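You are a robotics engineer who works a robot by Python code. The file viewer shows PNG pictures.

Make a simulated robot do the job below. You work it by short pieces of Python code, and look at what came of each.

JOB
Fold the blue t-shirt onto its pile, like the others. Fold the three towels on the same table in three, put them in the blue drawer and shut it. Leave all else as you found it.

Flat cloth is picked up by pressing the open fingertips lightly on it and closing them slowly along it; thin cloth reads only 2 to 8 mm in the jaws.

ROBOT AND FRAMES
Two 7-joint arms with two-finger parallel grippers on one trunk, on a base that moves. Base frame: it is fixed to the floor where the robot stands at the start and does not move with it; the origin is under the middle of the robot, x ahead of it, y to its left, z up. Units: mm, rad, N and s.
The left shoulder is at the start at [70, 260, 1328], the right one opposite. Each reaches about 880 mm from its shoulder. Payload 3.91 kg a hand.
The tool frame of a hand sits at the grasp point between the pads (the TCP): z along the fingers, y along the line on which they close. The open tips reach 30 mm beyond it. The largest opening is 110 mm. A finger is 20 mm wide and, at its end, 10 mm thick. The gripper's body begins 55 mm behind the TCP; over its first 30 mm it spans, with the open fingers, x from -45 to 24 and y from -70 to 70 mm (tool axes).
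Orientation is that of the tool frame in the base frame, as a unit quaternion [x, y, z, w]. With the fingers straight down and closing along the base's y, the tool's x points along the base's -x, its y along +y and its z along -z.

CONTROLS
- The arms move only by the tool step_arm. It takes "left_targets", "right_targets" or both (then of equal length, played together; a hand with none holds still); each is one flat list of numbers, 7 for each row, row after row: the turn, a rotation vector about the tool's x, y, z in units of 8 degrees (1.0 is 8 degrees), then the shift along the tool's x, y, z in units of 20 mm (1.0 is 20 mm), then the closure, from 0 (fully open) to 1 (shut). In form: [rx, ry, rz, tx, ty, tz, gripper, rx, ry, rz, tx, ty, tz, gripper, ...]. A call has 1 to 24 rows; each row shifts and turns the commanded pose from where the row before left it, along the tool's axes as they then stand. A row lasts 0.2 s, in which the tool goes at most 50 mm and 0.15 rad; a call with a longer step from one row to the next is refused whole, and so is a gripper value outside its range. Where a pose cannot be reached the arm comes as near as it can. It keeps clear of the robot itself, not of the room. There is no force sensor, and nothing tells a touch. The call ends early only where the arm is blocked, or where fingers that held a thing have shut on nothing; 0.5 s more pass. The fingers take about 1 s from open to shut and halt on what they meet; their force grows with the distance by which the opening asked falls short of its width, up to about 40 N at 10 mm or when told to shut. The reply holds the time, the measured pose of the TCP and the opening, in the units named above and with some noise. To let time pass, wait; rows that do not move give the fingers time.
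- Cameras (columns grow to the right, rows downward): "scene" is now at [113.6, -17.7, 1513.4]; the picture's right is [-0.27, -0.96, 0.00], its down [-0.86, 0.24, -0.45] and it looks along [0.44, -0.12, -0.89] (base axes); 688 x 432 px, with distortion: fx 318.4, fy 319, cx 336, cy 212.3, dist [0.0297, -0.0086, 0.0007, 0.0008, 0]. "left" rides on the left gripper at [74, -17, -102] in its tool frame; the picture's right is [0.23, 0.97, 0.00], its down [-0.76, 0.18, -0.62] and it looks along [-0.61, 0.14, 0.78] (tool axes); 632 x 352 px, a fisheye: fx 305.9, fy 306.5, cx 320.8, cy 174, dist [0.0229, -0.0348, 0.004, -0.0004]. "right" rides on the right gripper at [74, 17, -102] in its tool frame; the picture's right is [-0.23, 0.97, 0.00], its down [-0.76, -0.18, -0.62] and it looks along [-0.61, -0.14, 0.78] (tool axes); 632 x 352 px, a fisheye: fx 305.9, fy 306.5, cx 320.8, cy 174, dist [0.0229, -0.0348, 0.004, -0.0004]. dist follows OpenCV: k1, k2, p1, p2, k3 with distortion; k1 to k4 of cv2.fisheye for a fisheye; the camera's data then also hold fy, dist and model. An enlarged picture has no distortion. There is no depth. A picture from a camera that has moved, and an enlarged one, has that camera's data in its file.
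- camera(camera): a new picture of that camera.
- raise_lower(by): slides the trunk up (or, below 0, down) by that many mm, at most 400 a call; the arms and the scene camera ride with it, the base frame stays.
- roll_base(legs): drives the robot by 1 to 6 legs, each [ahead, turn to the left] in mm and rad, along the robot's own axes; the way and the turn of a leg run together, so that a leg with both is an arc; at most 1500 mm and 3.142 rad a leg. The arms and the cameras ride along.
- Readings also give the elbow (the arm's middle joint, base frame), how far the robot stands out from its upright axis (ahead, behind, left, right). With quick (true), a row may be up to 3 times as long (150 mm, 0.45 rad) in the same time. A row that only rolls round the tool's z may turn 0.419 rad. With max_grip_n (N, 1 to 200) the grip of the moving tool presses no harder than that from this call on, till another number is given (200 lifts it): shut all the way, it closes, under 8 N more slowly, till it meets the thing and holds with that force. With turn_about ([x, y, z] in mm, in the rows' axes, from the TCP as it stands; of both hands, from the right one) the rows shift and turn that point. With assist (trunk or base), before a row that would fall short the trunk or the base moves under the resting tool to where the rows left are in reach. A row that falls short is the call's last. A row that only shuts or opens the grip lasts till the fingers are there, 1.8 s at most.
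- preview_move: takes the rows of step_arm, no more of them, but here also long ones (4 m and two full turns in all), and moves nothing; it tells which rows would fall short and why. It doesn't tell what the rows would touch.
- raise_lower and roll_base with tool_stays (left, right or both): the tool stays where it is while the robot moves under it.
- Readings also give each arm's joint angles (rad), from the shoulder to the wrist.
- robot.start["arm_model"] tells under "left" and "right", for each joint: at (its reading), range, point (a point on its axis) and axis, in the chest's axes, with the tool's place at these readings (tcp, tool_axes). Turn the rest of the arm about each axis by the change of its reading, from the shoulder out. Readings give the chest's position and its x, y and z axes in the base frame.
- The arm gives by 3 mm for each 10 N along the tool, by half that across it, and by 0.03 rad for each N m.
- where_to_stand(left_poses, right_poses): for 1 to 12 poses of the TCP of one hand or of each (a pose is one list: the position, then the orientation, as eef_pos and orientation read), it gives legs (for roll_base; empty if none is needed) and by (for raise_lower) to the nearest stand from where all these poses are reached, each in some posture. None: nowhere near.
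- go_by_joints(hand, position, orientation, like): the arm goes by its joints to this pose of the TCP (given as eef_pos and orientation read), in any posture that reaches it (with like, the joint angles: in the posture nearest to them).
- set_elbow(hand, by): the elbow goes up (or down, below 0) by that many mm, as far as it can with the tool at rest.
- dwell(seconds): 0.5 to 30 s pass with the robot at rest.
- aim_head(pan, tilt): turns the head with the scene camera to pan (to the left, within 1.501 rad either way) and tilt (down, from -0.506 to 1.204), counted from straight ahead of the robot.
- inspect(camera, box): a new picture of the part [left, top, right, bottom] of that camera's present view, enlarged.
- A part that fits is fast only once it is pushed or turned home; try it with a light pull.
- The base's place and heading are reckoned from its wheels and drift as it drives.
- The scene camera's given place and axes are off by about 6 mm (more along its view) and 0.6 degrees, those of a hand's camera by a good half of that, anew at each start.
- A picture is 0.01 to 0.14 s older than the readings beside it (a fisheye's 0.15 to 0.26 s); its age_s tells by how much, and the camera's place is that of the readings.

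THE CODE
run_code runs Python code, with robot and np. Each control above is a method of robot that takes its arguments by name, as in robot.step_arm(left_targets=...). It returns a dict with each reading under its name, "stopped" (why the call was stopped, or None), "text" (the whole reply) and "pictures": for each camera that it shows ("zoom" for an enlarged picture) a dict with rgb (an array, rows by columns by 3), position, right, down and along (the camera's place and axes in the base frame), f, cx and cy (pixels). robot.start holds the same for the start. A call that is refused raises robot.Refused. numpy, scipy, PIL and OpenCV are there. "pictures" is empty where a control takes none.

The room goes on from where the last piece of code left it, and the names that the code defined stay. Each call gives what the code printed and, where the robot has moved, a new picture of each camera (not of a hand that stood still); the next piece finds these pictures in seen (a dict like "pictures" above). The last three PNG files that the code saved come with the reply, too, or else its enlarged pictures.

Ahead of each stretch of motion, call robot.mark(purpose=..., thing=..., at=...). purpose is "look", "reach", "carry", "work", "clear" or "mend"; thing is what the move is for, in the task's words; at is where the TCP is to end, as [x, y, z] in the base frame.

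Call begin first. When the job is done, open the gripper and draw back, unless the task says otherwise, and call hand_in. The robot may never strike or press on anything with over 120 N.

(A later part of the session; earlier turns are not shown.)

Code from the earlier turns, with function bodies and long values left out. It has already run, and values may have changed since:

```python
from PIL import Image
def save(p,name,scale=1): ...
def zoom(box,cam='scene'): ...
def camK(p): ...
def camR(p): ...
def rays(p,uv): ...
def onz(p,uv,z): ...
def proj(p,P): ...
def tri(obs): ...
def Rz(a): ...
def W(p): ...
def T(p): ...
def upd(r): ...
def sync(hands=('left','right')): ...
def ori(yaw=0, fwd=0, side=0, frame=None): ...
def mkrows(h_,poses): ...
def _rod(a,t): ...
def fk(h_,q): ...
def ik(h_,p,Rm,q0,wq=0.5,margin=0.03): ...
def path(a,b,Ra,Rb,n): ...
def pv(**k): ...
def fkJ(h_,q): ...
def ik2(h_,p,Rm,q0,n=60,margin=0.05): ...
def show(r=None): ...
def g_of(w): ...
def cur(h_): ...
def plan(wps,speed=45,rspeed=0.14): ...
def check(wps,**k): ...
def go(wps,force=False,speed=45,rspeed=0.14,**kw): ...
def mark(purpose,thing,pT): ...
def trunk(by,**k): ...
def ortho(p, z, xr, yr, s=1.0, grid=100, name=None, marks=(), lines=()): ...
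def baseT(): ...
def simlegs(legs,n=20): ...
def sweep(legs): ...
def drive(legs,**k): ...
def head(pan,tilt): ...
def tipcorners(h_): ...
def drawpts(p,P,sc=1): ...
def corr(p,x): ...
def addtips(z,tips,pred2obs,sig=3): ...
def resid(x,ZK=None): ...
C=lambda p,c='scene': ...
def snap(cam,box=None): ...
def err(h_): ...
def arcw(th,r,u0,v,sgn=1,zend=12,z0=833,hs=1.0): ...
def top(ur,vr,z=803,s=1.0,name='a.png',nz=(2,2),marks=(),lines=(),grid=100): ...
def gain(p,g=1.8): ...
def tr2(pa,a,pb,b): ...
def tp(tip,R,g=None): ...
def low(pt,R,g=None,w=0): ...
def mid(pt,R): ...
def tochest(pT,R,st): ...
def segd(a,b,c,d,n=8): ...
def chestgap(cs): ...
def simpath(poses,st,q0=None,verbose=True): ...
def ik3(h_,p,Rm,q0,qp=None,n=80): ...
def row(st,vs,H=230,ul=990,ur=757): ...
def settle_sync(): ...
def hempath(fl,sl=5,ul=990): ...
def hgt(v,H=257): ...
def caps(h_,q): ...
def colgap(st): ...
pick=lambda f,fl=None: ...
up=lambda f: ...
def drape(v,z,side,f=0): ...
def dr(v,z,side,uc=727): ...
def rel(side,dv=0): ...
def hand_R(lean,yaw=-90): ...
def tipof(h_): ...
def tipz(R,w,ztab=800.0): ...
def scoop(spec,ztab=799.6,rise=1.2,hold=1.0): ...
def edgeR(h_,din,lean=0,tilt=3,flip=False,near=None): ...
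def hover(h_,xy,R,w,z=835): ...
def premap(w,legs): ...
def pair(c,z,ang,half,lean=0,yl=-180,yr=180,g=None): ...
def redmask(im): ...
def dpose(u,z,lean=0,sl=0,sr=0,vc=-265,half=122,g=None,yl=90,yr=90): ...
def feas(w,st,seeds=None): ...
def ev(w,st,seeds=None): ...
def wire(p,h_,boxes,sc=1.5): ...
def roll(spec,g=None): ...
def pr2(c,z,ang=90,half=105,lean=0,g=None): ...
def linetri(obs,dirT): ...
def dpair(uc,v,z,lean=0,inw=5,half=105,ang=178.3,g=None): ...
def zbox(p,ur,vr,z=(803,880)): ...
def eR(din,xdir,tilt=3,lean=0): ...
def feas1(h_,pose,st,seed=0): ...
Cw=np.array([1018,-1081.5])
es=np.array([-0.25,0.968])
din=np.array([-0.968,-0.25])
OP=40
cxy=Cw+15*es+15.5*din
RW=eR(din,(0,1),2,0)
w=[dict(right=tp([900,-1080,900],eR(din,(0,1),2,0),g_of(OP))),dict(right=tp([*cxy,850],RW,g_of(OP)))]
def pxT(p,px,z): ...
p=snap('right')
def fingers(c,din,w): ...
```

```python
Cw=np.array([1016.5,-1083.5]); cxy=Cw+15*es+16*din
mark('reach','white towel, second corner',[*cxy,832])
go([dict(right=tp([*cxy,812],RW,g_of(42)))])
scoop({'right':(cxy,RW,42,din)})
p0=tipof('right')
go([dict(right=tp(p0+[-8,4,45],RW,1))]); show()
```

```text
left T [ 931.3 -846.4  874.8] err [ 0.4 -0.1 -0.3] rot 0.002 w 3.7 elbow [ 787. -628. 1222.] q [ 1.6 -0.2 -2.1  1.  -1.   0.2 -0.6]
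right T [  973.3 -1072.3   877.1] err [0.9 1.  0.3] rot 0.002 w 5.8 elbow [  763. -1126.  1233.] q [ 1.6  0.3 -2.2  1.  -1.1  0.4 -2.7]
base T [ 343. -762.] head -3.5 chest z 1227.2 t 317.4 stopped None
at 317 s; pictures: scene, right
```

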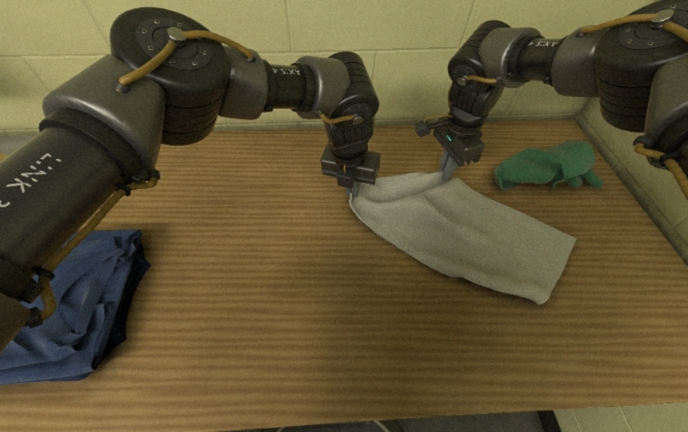

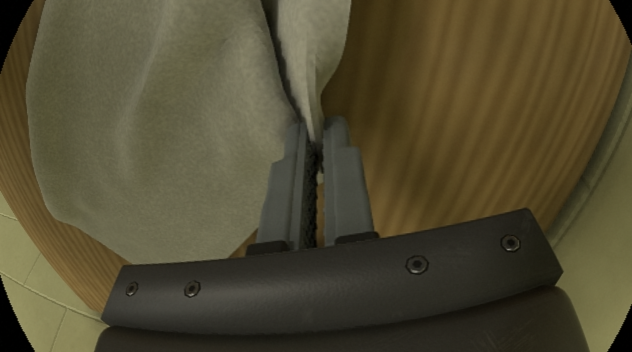

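```python
VC=-785
def pin(u,h,lean=0,half=119,g=None,v=None,ang=90): return pair((u,VC if v is None else v),803+h,ang,half,lean,yl=-180,yr=0,g=g)
mark('carry','white towel',[1040,VC,1280])
w1=pin(950,150,4,114,v=-925,ang=97)
w2=pin(985,330,20,118,v=-840,ang=92)
w3=pin(1040,458,36,119)
print(check([w1,w2,w3]))
go([w1,w2,w3],speed=40); show()
```

```text
(17, 'every row is in reach')
left T [1023.4 -665.5 1284.6] err [ 1.   0.5 -0.7] rot 0.005 w 4.1 elbow [ 699. -492. 1492.] q [ 2.4  0.1 -2.1  1.4 -1.1  0.3 -1.9]
right T [1024.2 -902.9 1284.4] err [ 1.8  1.1 -0.9] rot 0.002 w 5.8 elbow [  694. -1060.  1461.] q [ 2.3  0.1 -1.9  1.2 -1.2  0.2 -2.1]
base T [ 343. -762.] head -3.5 chest z 1227.5 t 321.6 stopped None
at 322 s; pictures: scene, right, left
```

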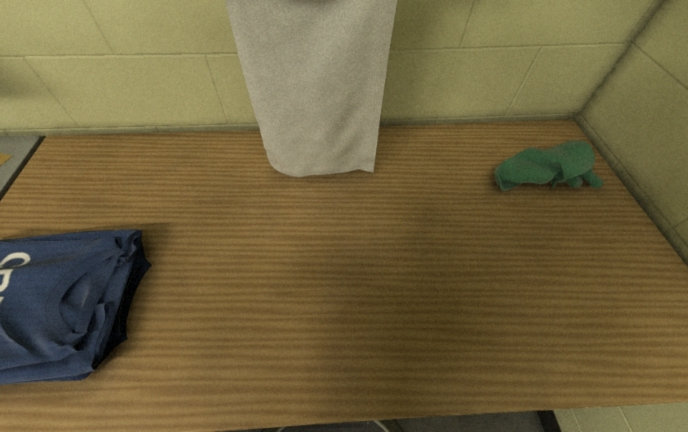

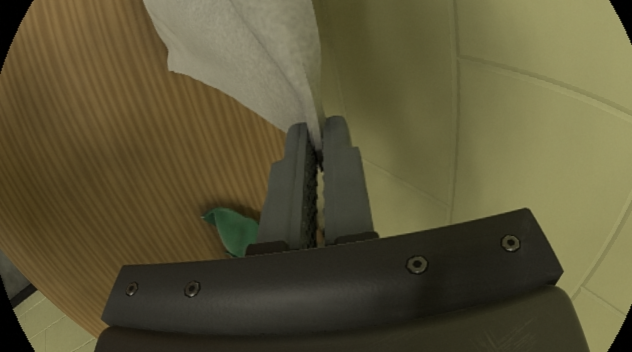

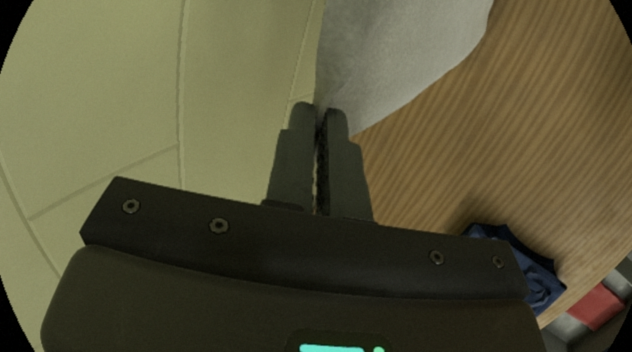

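```python
p=snap('scene',[220,60,420,200]); Image.fromarray(p['rgb']).save('a.png')
q=snap('scene',[480,120,620,210]); Image.fromarray(gain(q['rgb']) if False else q['rgb']).save('b.png')
ps=snap('scene')
for px in [(272,168),(295,177),(373,171)]:
    d=rays(ps,np.array([px],float))[0]; o=np.array(ps['position'])
    print(px,[np.round(T(onz(ps,np.array([px],float),z)[0])) for z in (803,820,840)])
```

```text
(272, 168) [array([1066., -653.,  803.]), array([1049., -656.,  820.]), array([1030., -660.,  840.])]
(295, 177) [array([1030., -712.,  803.]), array([1015., -714.,  820.]), array([ 997., -716.,  840.])]
(373, 171) [array([1038., -914.,  803.]), array([1022., -910.,  820.]), array([1003., -906.,  840.])]
at 327 s; pictures: a.png, b.png
```

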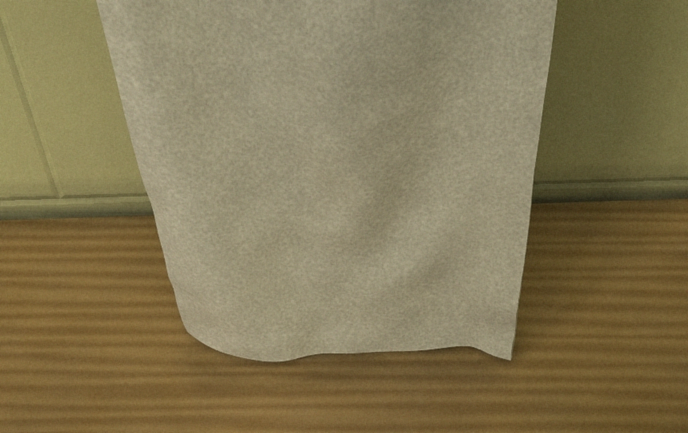

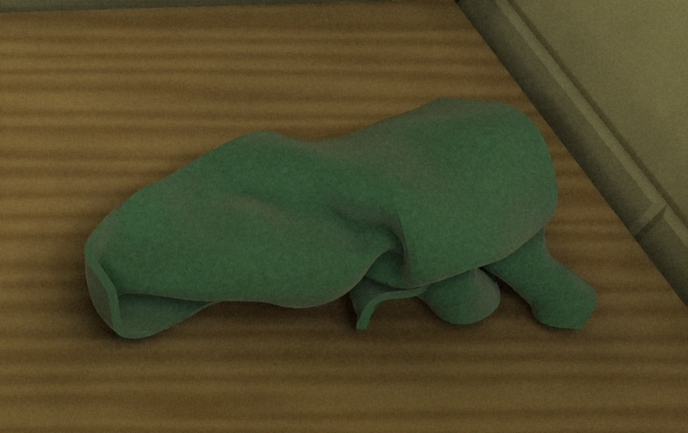

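```python
mark('work','white towel',[665,VC,945])
w=[pin(1012,425,36),pin(962,394,30),pin(820,262,16),pin(668,112,-10)]
print(check(w)); print(check(w+[pin(605,100,-18)]))
go(w,speed=38); show()
top((560,1120),(-1000,-560),803,1.8,grid=50)
```

```text
(13, 'every row is in reach')
(15, 'every row is in reach')
left T [ 673.8 -666.1  943.5] err [ 0.6 -0.1 -1. ] rot 0.004 w 4.1 elbow [ 791. -479. 1332.] q [ 1.9  0.2 -2.1  2.3 -0.9  0.1 -1.1]
right T [ 674.4 -903.1  944.9] err [1.2 0.9 0.4] rot 0.006 w 5.8 elbow [  756. -1113.  1310.] q [ 1.8  0.2 -2.   2.3 -1.1  0.1 -1.2]
base T [ 343. -762.] head -3.5 chest z 1226.7 t 330.8 stopped None
at 331 s; pictures: scene, right, left, a.png
```

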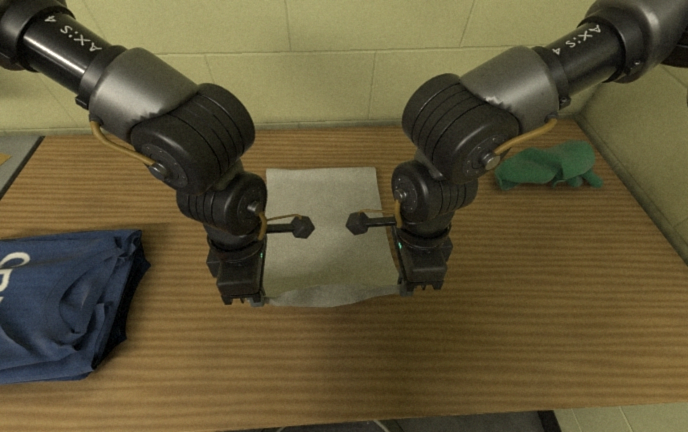

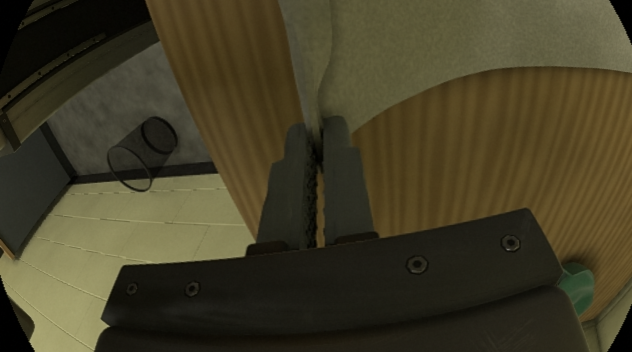

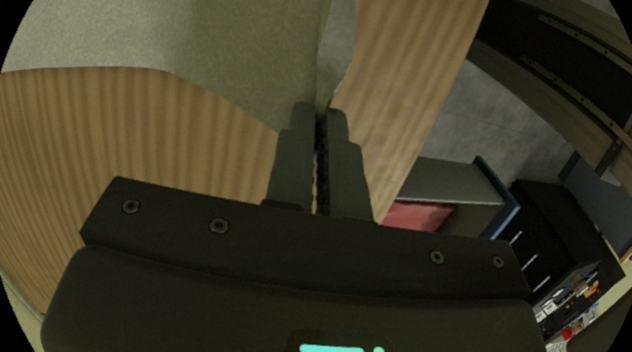

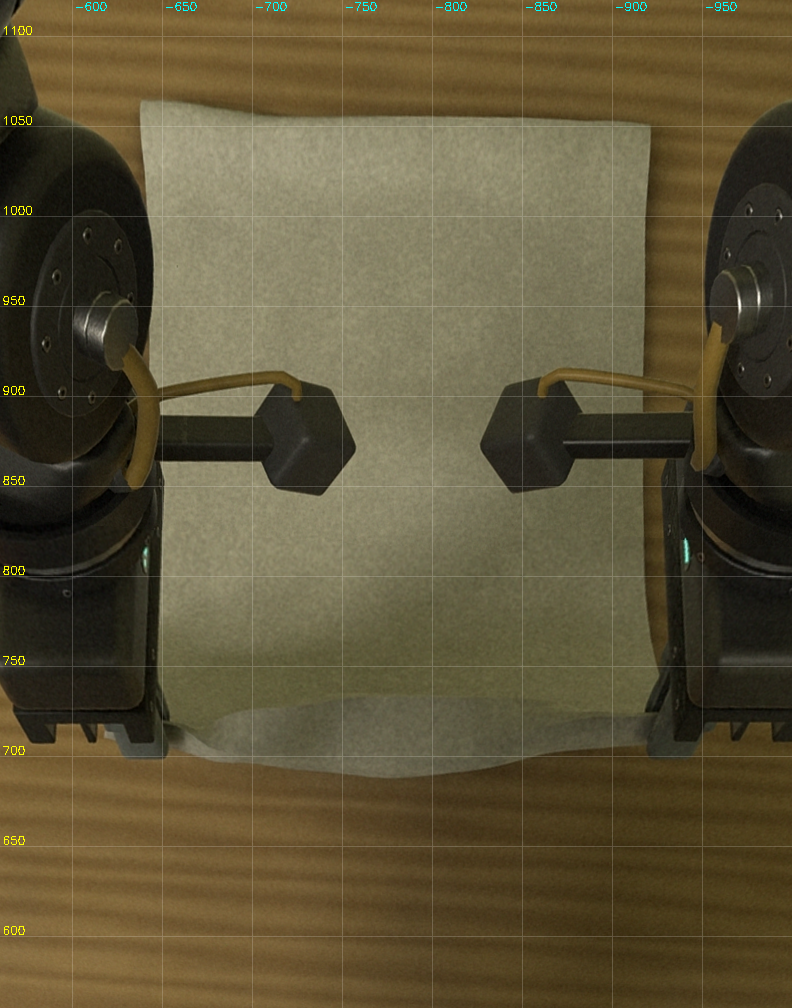

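```python
p=snap('scene',[255,150,390,215]); Image.fromarray(p['rgb']).save('a.png')
pr=snap('right'); pl=snap('left')
```

```text
at 331 s; pictures: a.png
```

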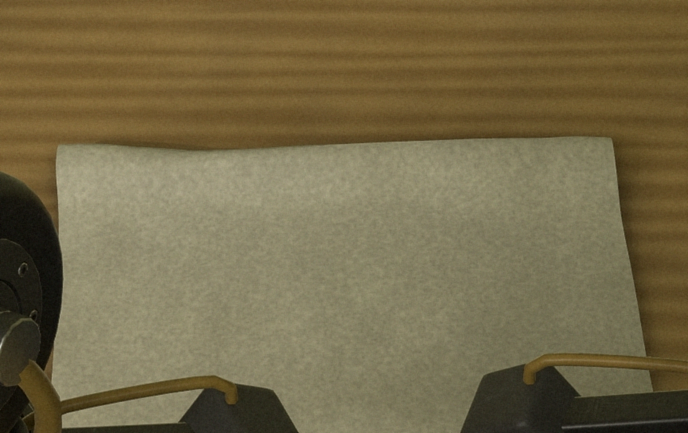

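```python
w=[pin(598,92,-20)]
print(check(w))
go(w,speed=25); show()
top((560,1120),(-1000,-560),803,1.8,grid=50)
p=snap('scene',[255,150,390,215]); Image.fromarray(p['rgb']).save('b.png')
```

```text
(2, 'every row is in reach')
left T [ 607.9 -665.8  923. ] err [-0.4  0.2 -0.2] rot 0.006 w 4.1 elbow [ 802. -487. 1289.] q [ 1.8  0.2 -2.1  2.4 -0.9  0.1 -1. ]
right T [ 608.6 -903.1  923.3] err [0.3 0.9 0.1] rot 0.002 w 5.8 elbow [  764. -1110.  1270.] q [ 1.7  0.2 -2.   2.4 -1.   0.1 -1.1]
base T [ 343. -762.] head -3.5 chest z 1226.8 t 332.1 stopped None
at 333 s; pictures: scene, right, left, a.png, b.png
```

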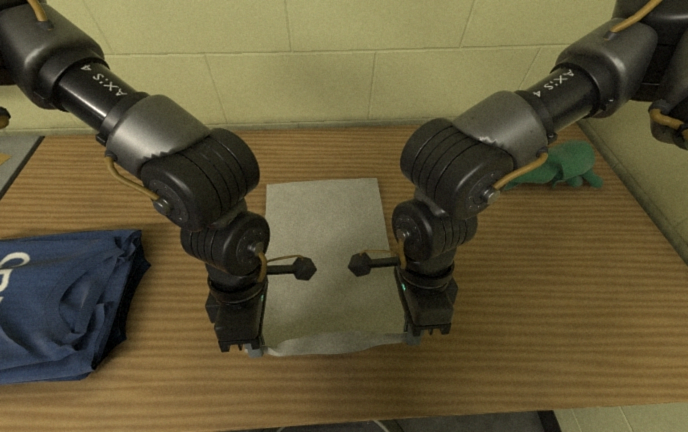

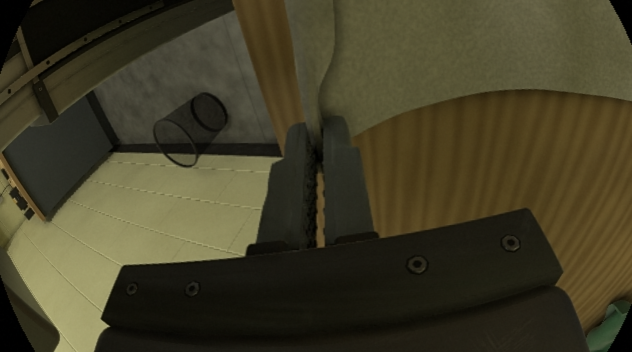

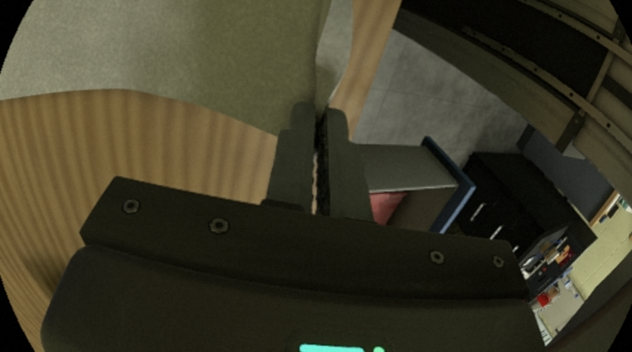

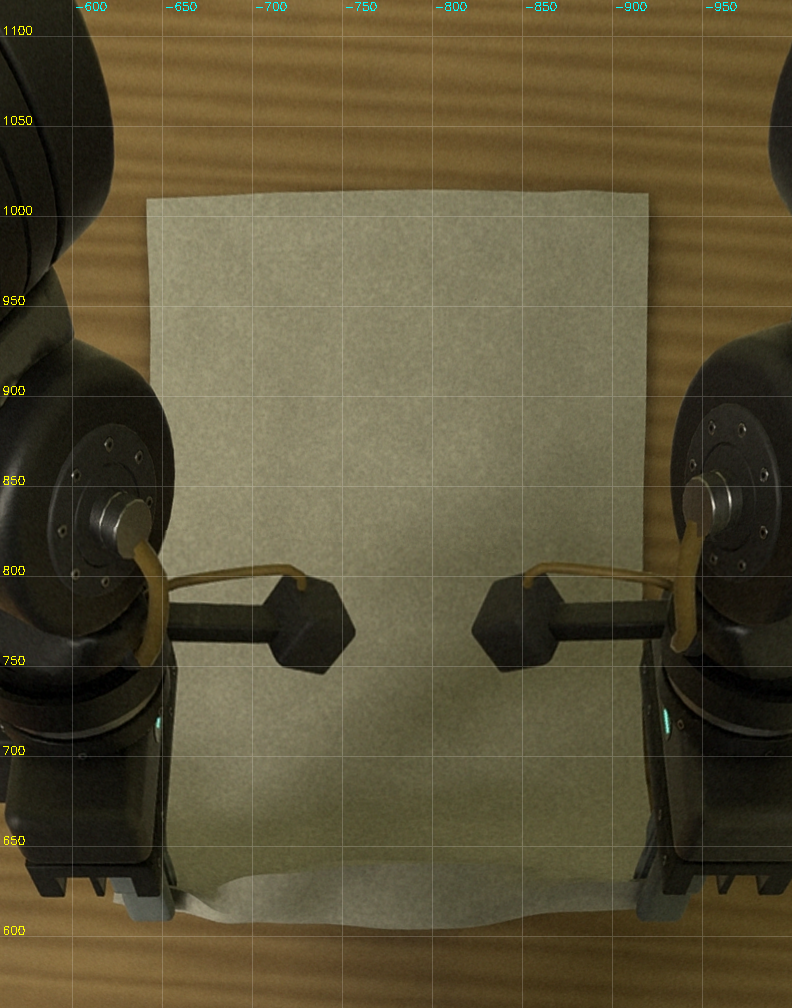

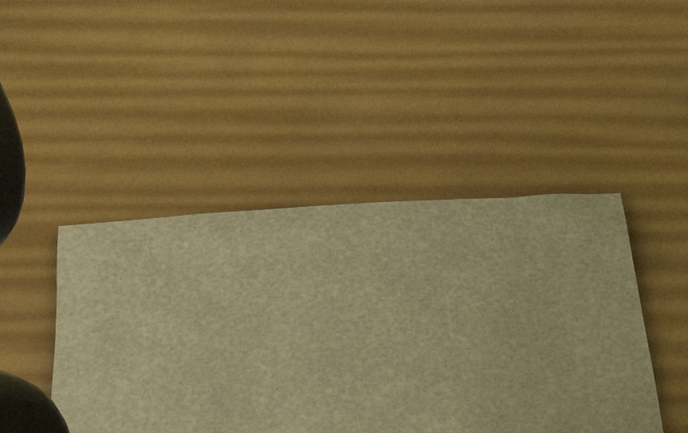

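```python
e=1012; ue=e-208
mark('work','white towel',[ue,VC,845])
w=[pin(ue-112,104,-10),pin(ue-55,66,-12),pin(ue,16,-18)]
print(check(w))
go(w,speed=35); show()
top((640,1060),(-1000,-560),810,2.2,grid=50)
```

```text
(6, 'every row is in reach')
left T [ 813.4 -665.9  847. ] err [ 0.1  0.1 -0.5] rot 0.002 w 4.1 elbow [ 807. -488. 1241.] q [ 1.7  0.2 -2.2  1.6 -1.   0.4 -1.7]
right T [ 814.2 -903.   847.9] err [0.9 1.  0.4] rot 0.005 w 5.8 elbow [  774. -1068.  1230.] q [ 1.6  0.1 -2.2  1.5 -1.1  0.4 -1.9]
base T [ 343. -762.] head -3.5 chest z 1226.0 t 334.8 stopped None
at 335 s; pictures: scene, right, left, a.png
```

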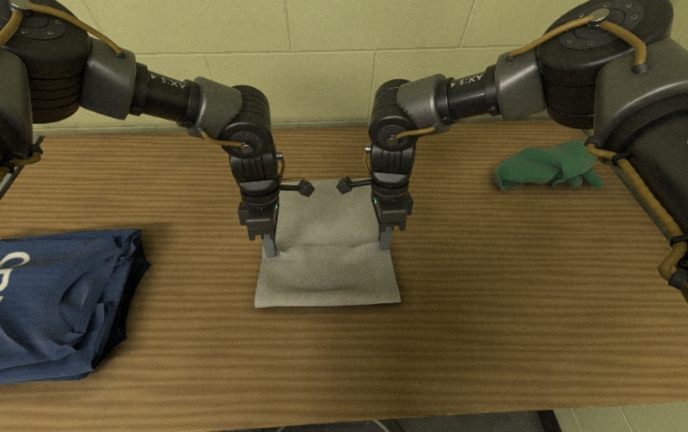

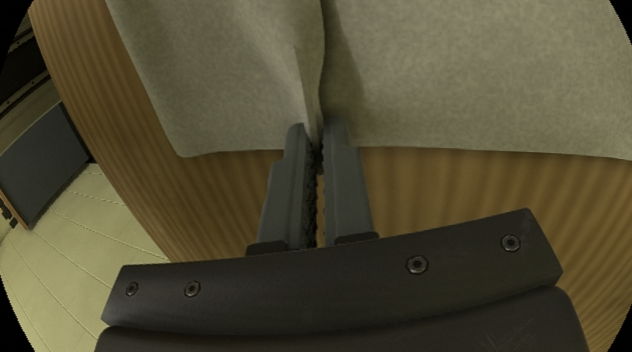

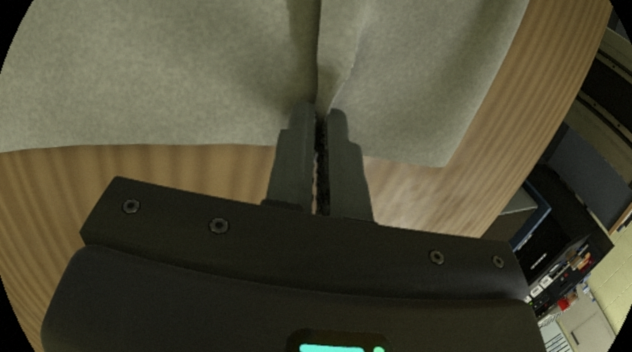

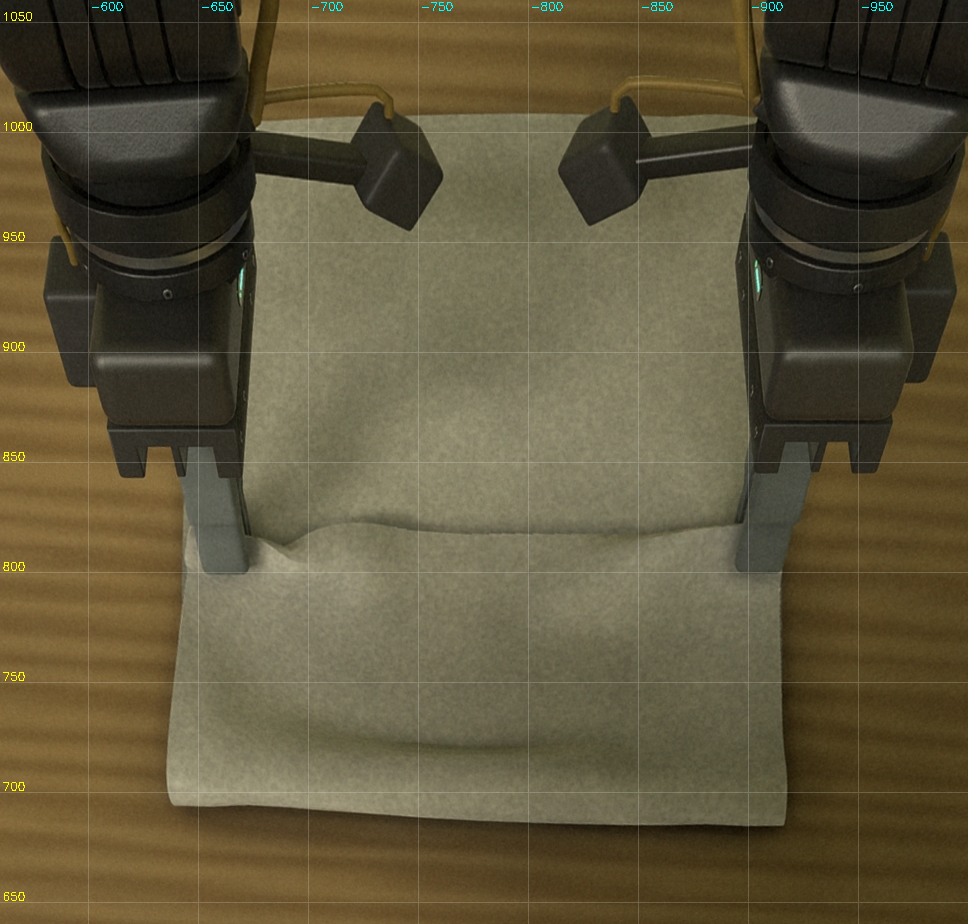

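```python
mark('work','white towel',[ue+12,VC,845])
go([pin(ue+8,16,-18,ang=92.2)])
mark('reach','white towel, far corners',[e-18,-781,890])
w=[dict(**pin(ue+26,16,-18,g=g_of(36),ang=92.2),n=2),pin(ue+46,30,-14,ang=92),pin(ue+86,65,-8,g=g_of(46),ang=91),pin(e-18,60,0,half=124,v=-780.5)]
print(check(w))
go(w,speed=35); show()
top((640,1060),(-1000,-560),808,2.2,grid=50)
```

```text
(8, 'every row is in reach')
left T [ 994.9 -657.1  892.9] err [ 0.9 -0.6 -0.1] rot 0.006 w 46.2 elbow [ 806. -530. 1249.] q [ 1.7  0.1 -2.2  1.  -1.   0.4 -2. ]
right T [ 995.2 -903.6  893.5] err [1.2 0.9 0.5] rot 0.005 w 45.9 elbow [ 774. -991. 1230.] q [ 1.6 -0.1 -2.3  0.8 -1.1  0.5 -2.2]
base T [ 343. -762.] head -3.5 chest z 1225.6 t 338.8 stopped None
at 339 s; pictures: scene, right, left, a.png
```

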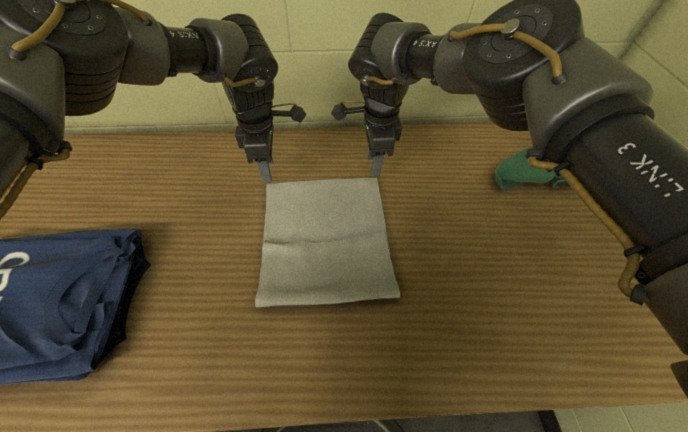

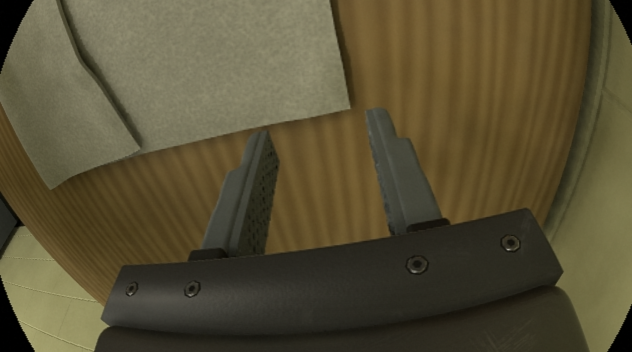

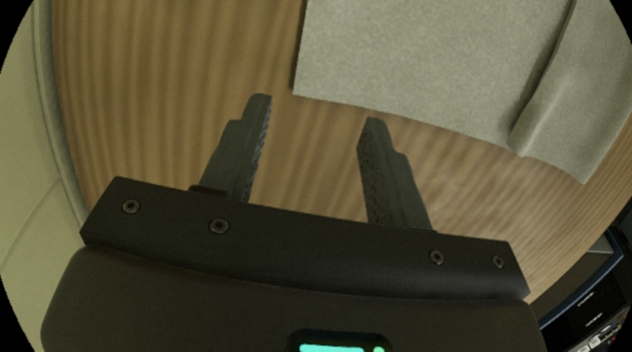

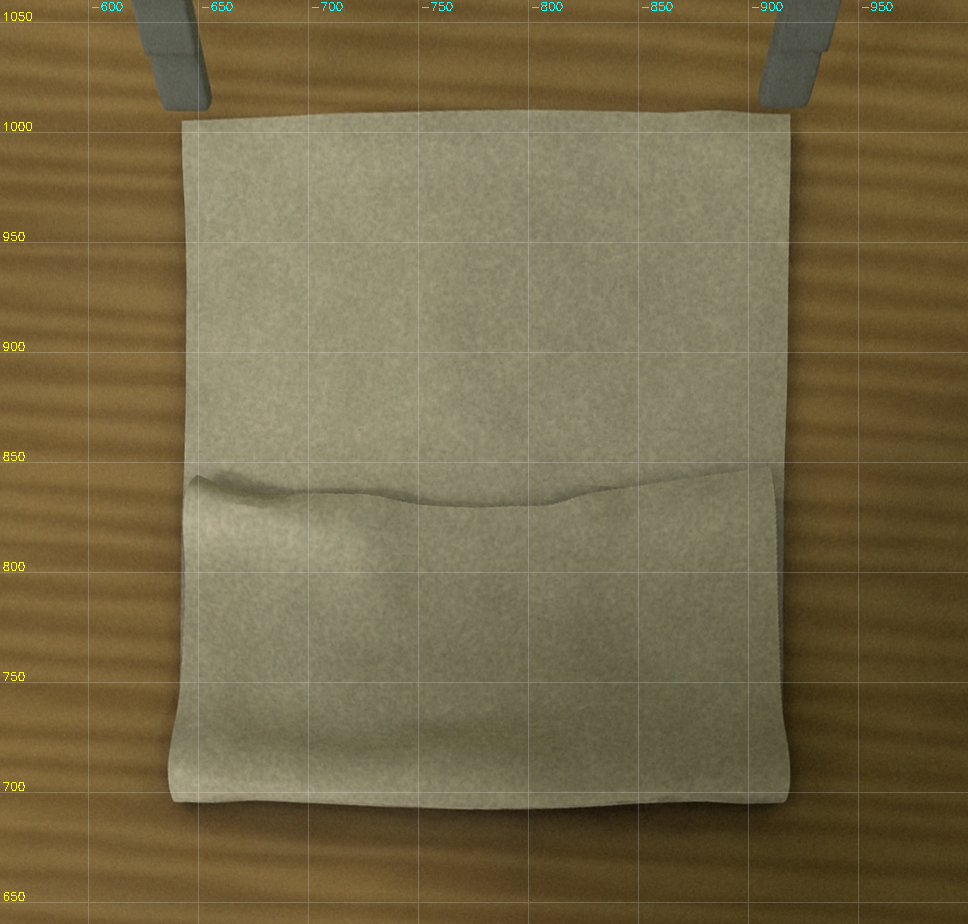

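```python
p=snap('left',[470,30,632,200]); Image.fromarray(p['rgb']).save('a.png')
pl=snap('left'); pr=snap('right')
a=ortho(pl,804,(950,1050),(-720,-610),s=5,grid=20,name='b.png',lines=fingers((994,-656.5),(-1,0),46))
a=ortho(pr,804,(950,1050),(-950,-840),s=5,grid=20,name='c.png',lines=fingers((994,-904.5),(-1,0),46))
```

```text
at 339 s; pictures: a.png, b.png, c.png
```

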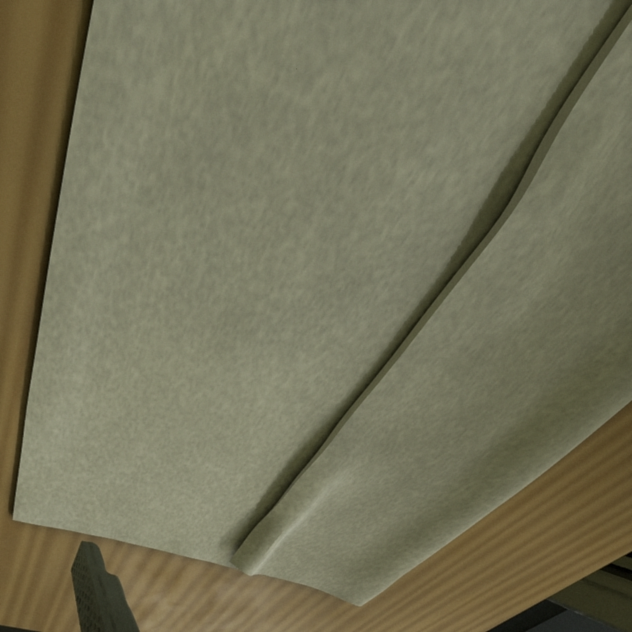

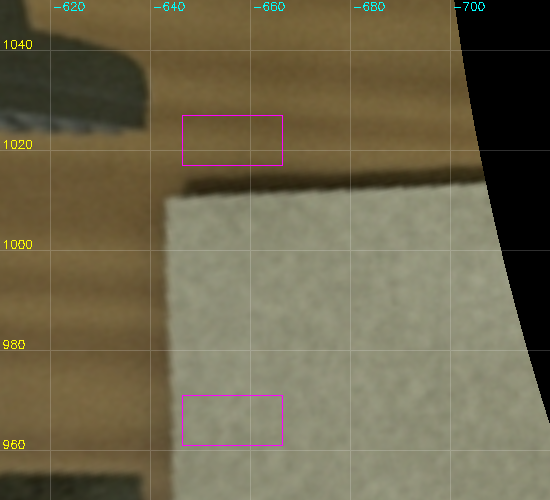

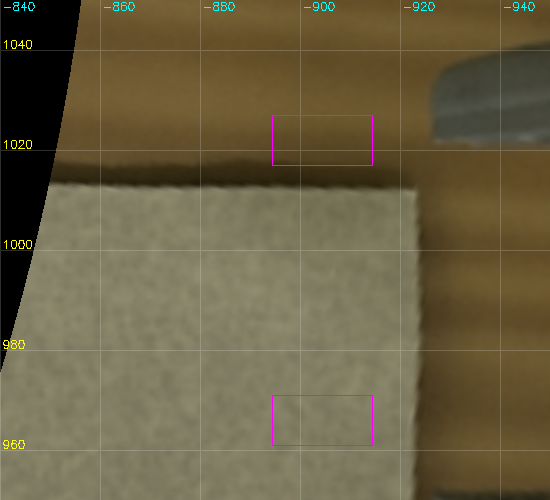

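```python
RL=eR((-1,0),(0,-1),2,0); RR=eR((-1,0),(0,1),2,0)
cl=(993,-658); cr=(994,-907)
mark('reach','white towel, far corners',[993,-782,832])
go([dict(left=tp([*cl,812],RL,g_of(46)),right=tp([*cr,812],RR,g_of(46)))])
scoop({'left':(cl,RL,46,(-1,0)),'right':(cr,RR,46,(-1,0))})
mark('work','white towel',[e-282,-782,855])
VC=-782.5
go([pin(e-72,45,0,half=124)],speed=35); show()
```

```text
left T [ 939.9 -658.4  878.2] err [-0.1  0.1  0.2] rot 0.007 w 4.1 elbow [ 806. -486. 1244.] q [ 1.7  0.2 -2.1  1.3 -1.1  0.2 -1.9]
right T [ 940.8 -906.3  878.1] err [0.8 0.2 0.1] rot 0.003 w 6.1 elbow [  775. -1051.  1239.] q [ 1.6  0.1 -2.1  1.2 -1.1  0.3 -2. ]
base T [ 343. -762.] head -3.5 chest z 1224.5 t 344.6 stopped None
at 345 s; pictures: scene, right, left
```

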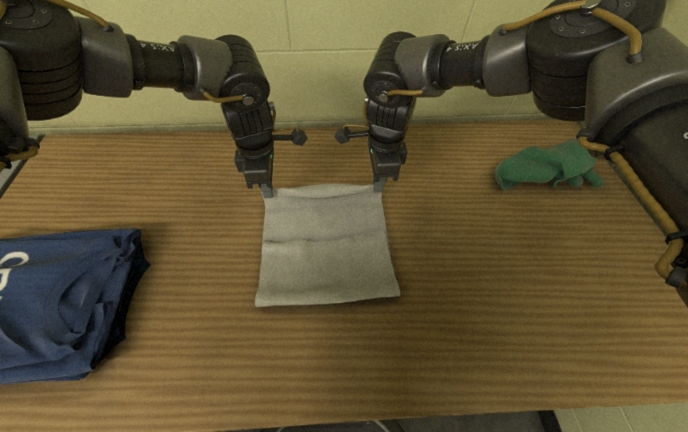

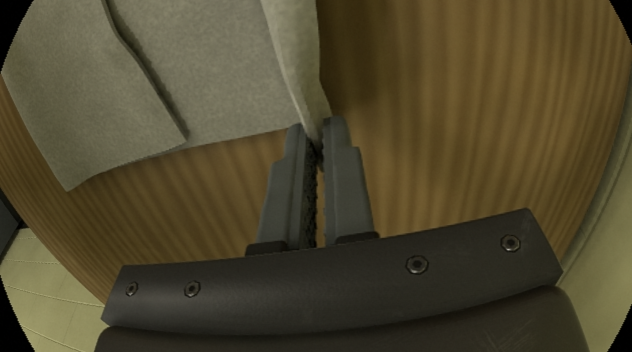

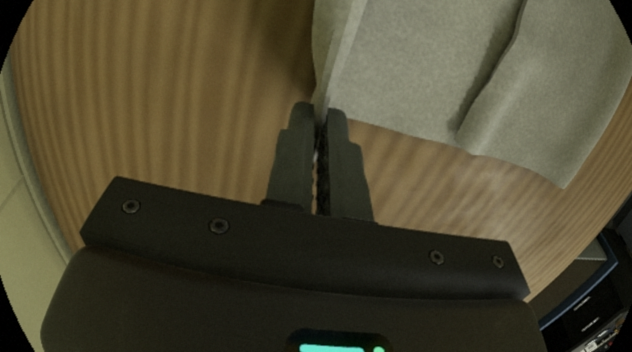

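```python
e=1011
w=[pin(e-160,118,4,124),pin(e-227,78,10,124),pin(e-282,22,14,124)]
print(check(w))
go(w,speed=35); show()
top((640,960),(-1000,-560),812,2.2,grid=50)
```

```text
(7, 'every row is in reach')
left T [ 721.2 -658.6  853.8] err [-0.6 -0.1 -0.3] rot 0.003 w 4.1 elbow [ 807. -509. 1218.] q [ 1.6  0.1 -2.1  2.3 -1.3 -0.6 -0.9]
right T [ 722.6 -905.5  854. ] err [ 0.9  1.  -0.1] rot 0.005 w 6.1 elbow [  772. -1085.  1216.] q [ 1.6  0.2 -2.1  2.2 -1.2 -0.5 -1.2]
base T [ 343. -762.] head -3.5 chest z 1227.2 t 347.2 stopped None
at 347 s; pictures: scene, right, left, a.png
```

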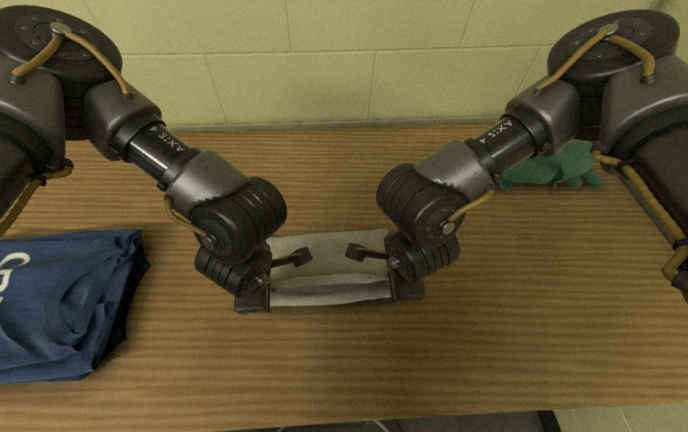

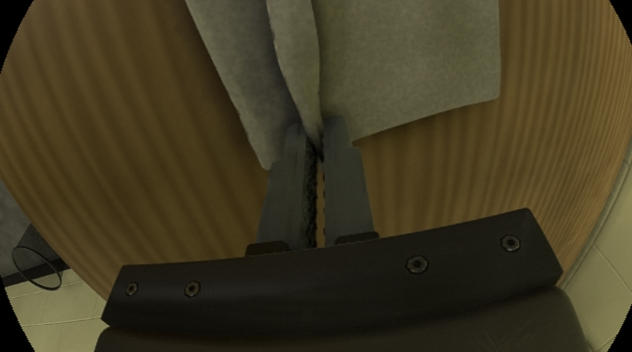

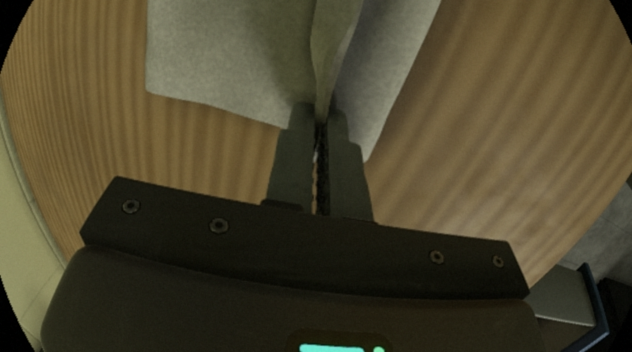

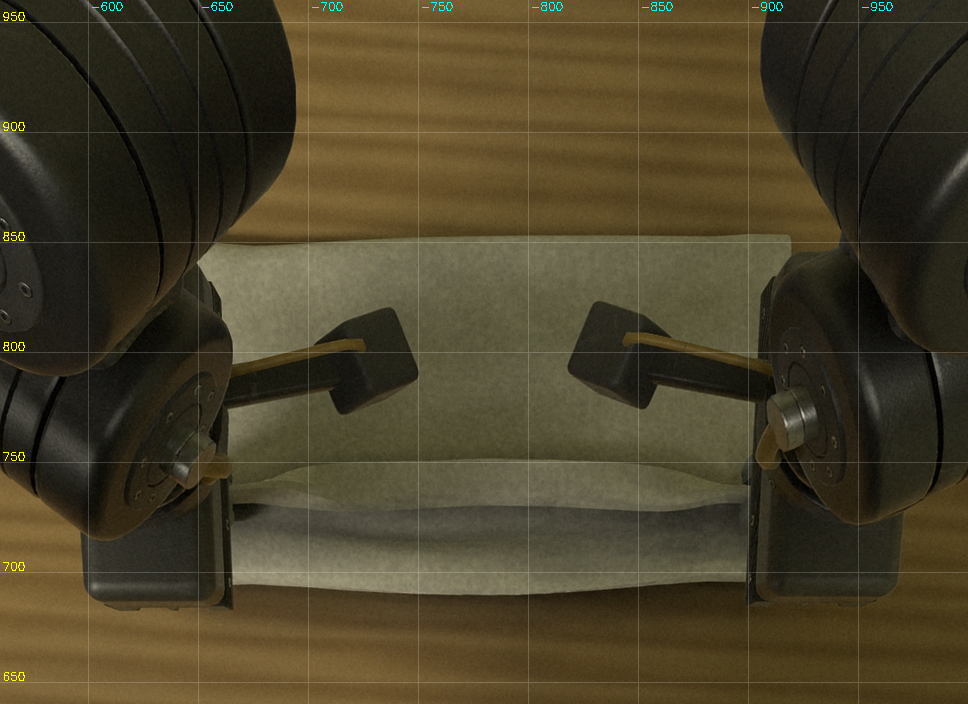

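```python
mark('clear','white towel',[680,-782,895])
w=[pin(724,22,14,124),dict(**pin(701,22,12,124,g=g_of(36)),n=2),pin(681,23,8,124),pin(680,62,0,124,g=g_of(46))]
print(check(w))
go(w,speed=35); show()
top((640,960),(-1000,-560),812,2.2,grid=50)
```

```text
(5, 'every row is in reach')
left T [ 679.7 -659.   894.2] err [-0.3 -0.5 -0.8] rot 0.004 w 46.2 elbow [ 806. -487. 1256.] q [ 1.7  0.2 -2.   2.4 -1.2 -0.2 -1. ]
right T [ 680.6 -905.9  895.4] err [0.6 0.6 0.4] rot 0.006 w 45.9 elbow [  768. -1103.  1250.] q [ 1.7  0.2 -2.   2.3 -1.2 -0.2 -1.2]
base T [ 343. -762.] head -3.5 chest z 1228.9 t 349.4 stopped None
at 349 s; pictures: scene, right, left, a.png
```

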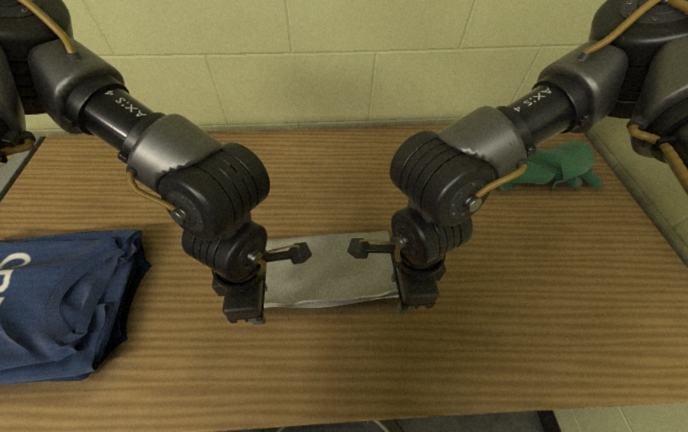

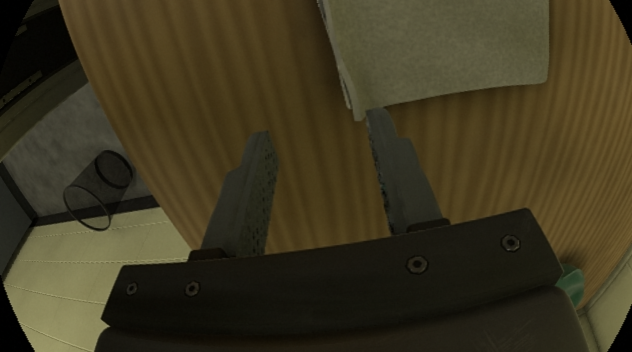

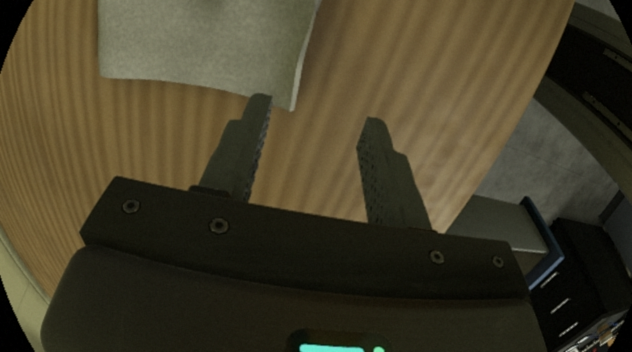

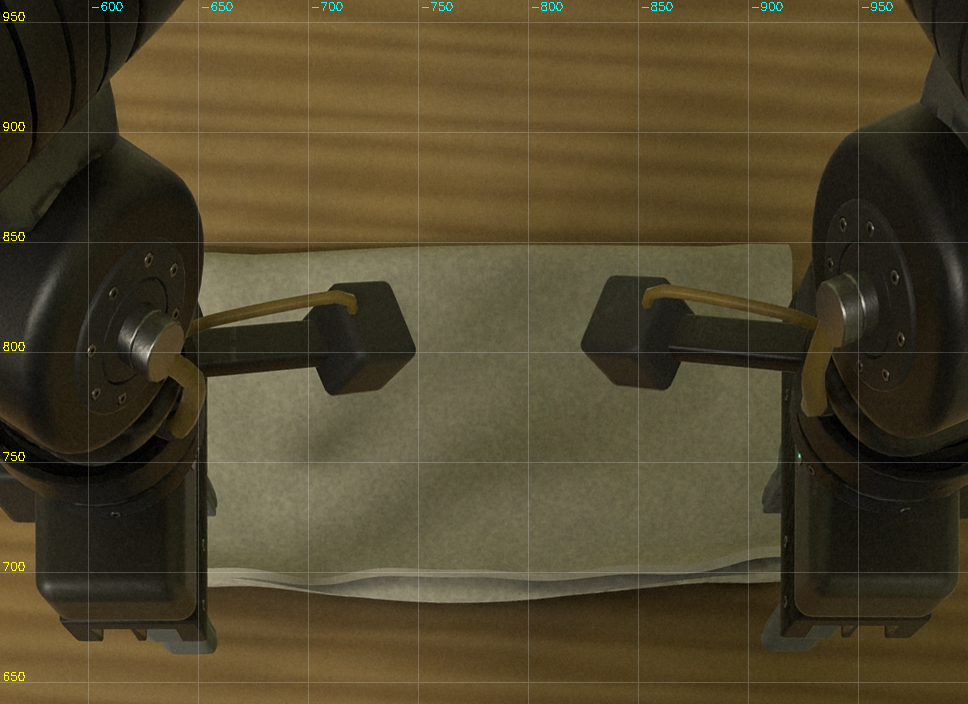

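```python
RN=ori(-90,8,0)
cl=(716,-676); cr=(717,-886)
mark('reach','white towel, folded',[716,-781,835])
w=[dict(left=tp([692,-662,865],ori(150,2,0),g_of(56)),right=tp([692,-900,865],ori(-90,2,0),g_of(56))),
   dict(left=tp([704,-668,862],ori(210,5,0),g_of(56)),right=tp([704,-893,862],ori(-90,5,0),g_of(56))),
   dict(left=tp([*cl,852],RN,g_of(56)),right=tp([*cr,852],RN,g_of(56)))]
print(check(w,rspeed=0.145)); 
```

```text
(24, 'every row is in reach')
at 349 s; pictures: scene
```

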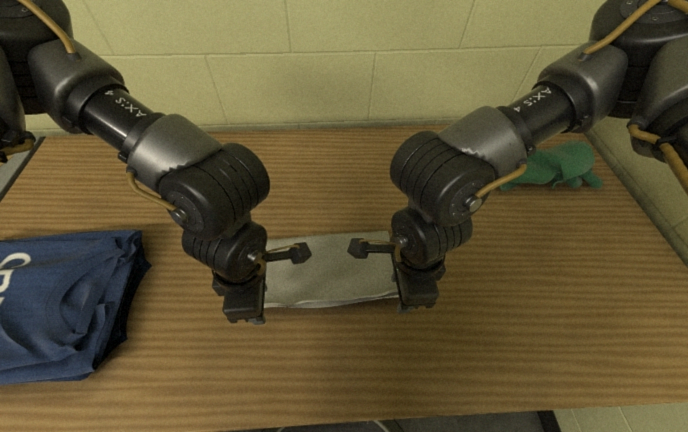

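```python
go(w,rspeed=0.145); show()
pl=snap('left'); pr=snap('right')
a=ortho(pl,812,(660,780),(-740,-610),s=4,grid=20,name='b.png',lines=fingers(cl,(1,0),56))
a=ortho(pr,812,(660,780),(-950,-820),s=4,grid=20,name='c.png',lines=fingers(cr,(1,0),56))
```

```text
left T [ 711.6 -676.1  881.8] err [-0.3 -0.1  0.1] rot 0.003 w 55.1 elbow [ 807. -515. 1254.] q [ 1.7  0.1 -2.1  2.3 -1.2 -0.4  2.2]
right T [ 714.  -884.7  882.4] err [1.1 1.3 0.7] rot 0.003 w 56.1 elbow [  773. -1074.  1243.] q [ 1.6  0.1 -2.   2.2 -1.2 -0.3 -1.1]
base T [ 343. -762.] head -3.5 chest z 1229.3 t 355.3 stopped None
at 355 s; pictures: scene, right, left, b.png, c.png
```

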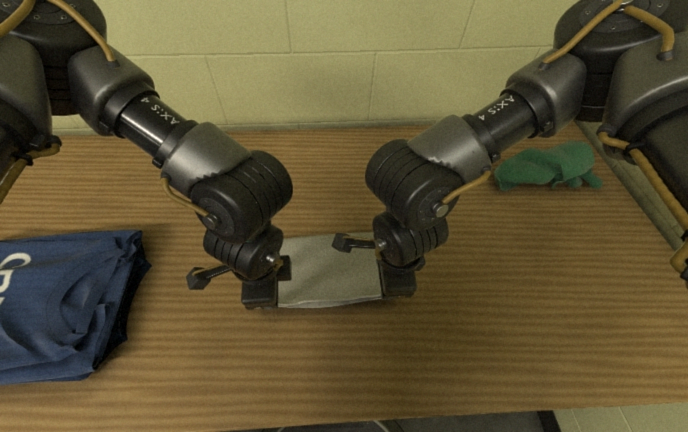

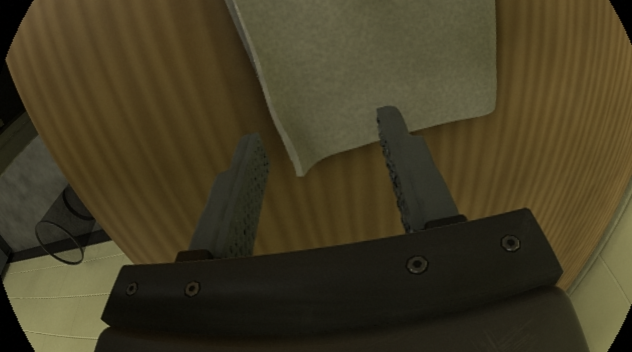

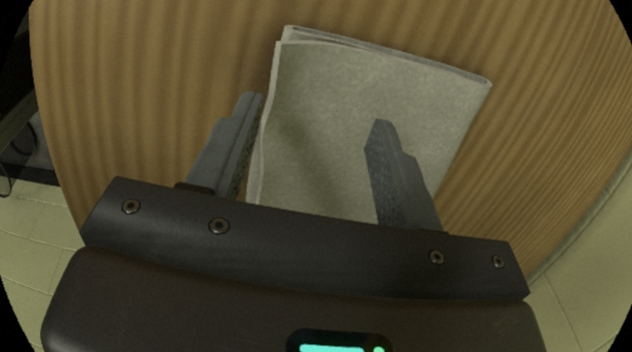

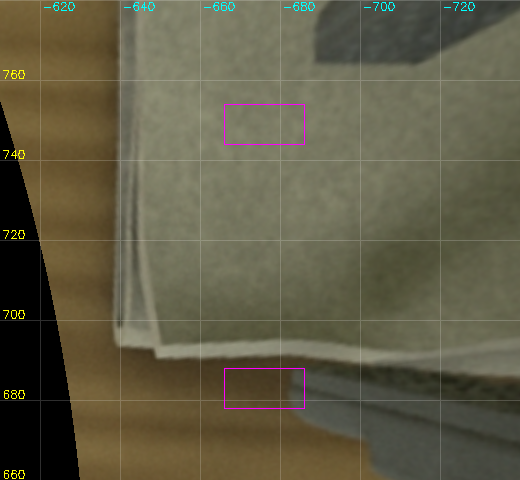

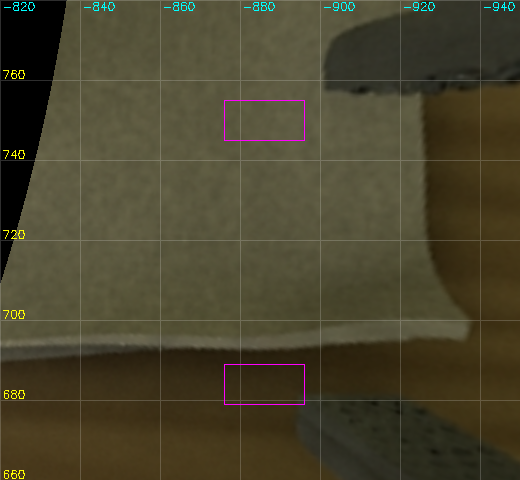

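```python
cl=(713,-676); cr=(714.5,-886)
go([dict(left=tp([*cl,825],RN,g_of(56)),right=tp([*cr,825],RN,g_of(56)))])
scoop({'left':(cl,RN,56,(1,0)),'right':(cr,RN,56,(1,0))},rise=3.5)
show()
mark('carry','white towel, folded',[850,-770,1070])
go([pr2((757,-781),835,lean=8)],speed=30); show()
for cz in (1229,1210,1196):
    print(cz,[ev(dpair(*a),(343,-762,88,cz),dict(left=2,right=-2)) for a in [(355,-178,900,10,3),(355,-174,765,12),(355,-190,748,13),(354,-245,711,15),(353,-297,661,16),(352,-346,675,13)]])
```

```text
left T [ 733.3 -677.2  839.4] err [-1.  -1.2  1.6] rot 0.008 w 8.2 elbow [ 807. -502. 1217.] q [ 1.6  0.1 -2.1  2.1 -1.1 -0.4  2. ]
right T [ 735.6 -884.8  839.3] err [-0.2  1.2  1.5] rot 0.006 w 8.5 elbow [  771. -1084.  1204.] q [ 1.6  0.2 -2.1  2.1 -1.2 -0.4 -1.3]
base T [ 343. -762.] head -3.5 chest z 1228.5 t 358.5 stopped None
left T [ 752.5 -676.9  864.9] err [-0.3 -0.9  0.2] rot 0.006 w 7.8 elbow [ 806. -492. 1241.] q [ 1.6  0.2 -2.1  2.1 -1.1 -0.3  2. ]
right T [ 754.1 -885.4  864.9] err [1.2 0.6 0.2] rot 0.004 w 8.2 elbow [  771. -1091.  1227.] q [ 1.6  0.2 -2.   2.1 -1.2 -0.3 -1.4]
base T [ 343. -762.] head -3.5 chest z 1228.4 t 359.4 stopped None
1229 [' 24/ 59', ' 15/ 54', ' 15/ 55', ' 15/ 56', ' 15/ 54', ' 15/ 54']
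1210 [' 24/ 59', ' 15/ 55', ' 15/ 56', ' 15/ 57', ' 15/ 55', ' 15/ 54']
1196 [' 24/ 59', ' 15/ 55', ' 15/ 56', ' 15/ 58', ' 15/ 56', ' 15/ 54']
at 360 s; pictures: scene, right, left
```

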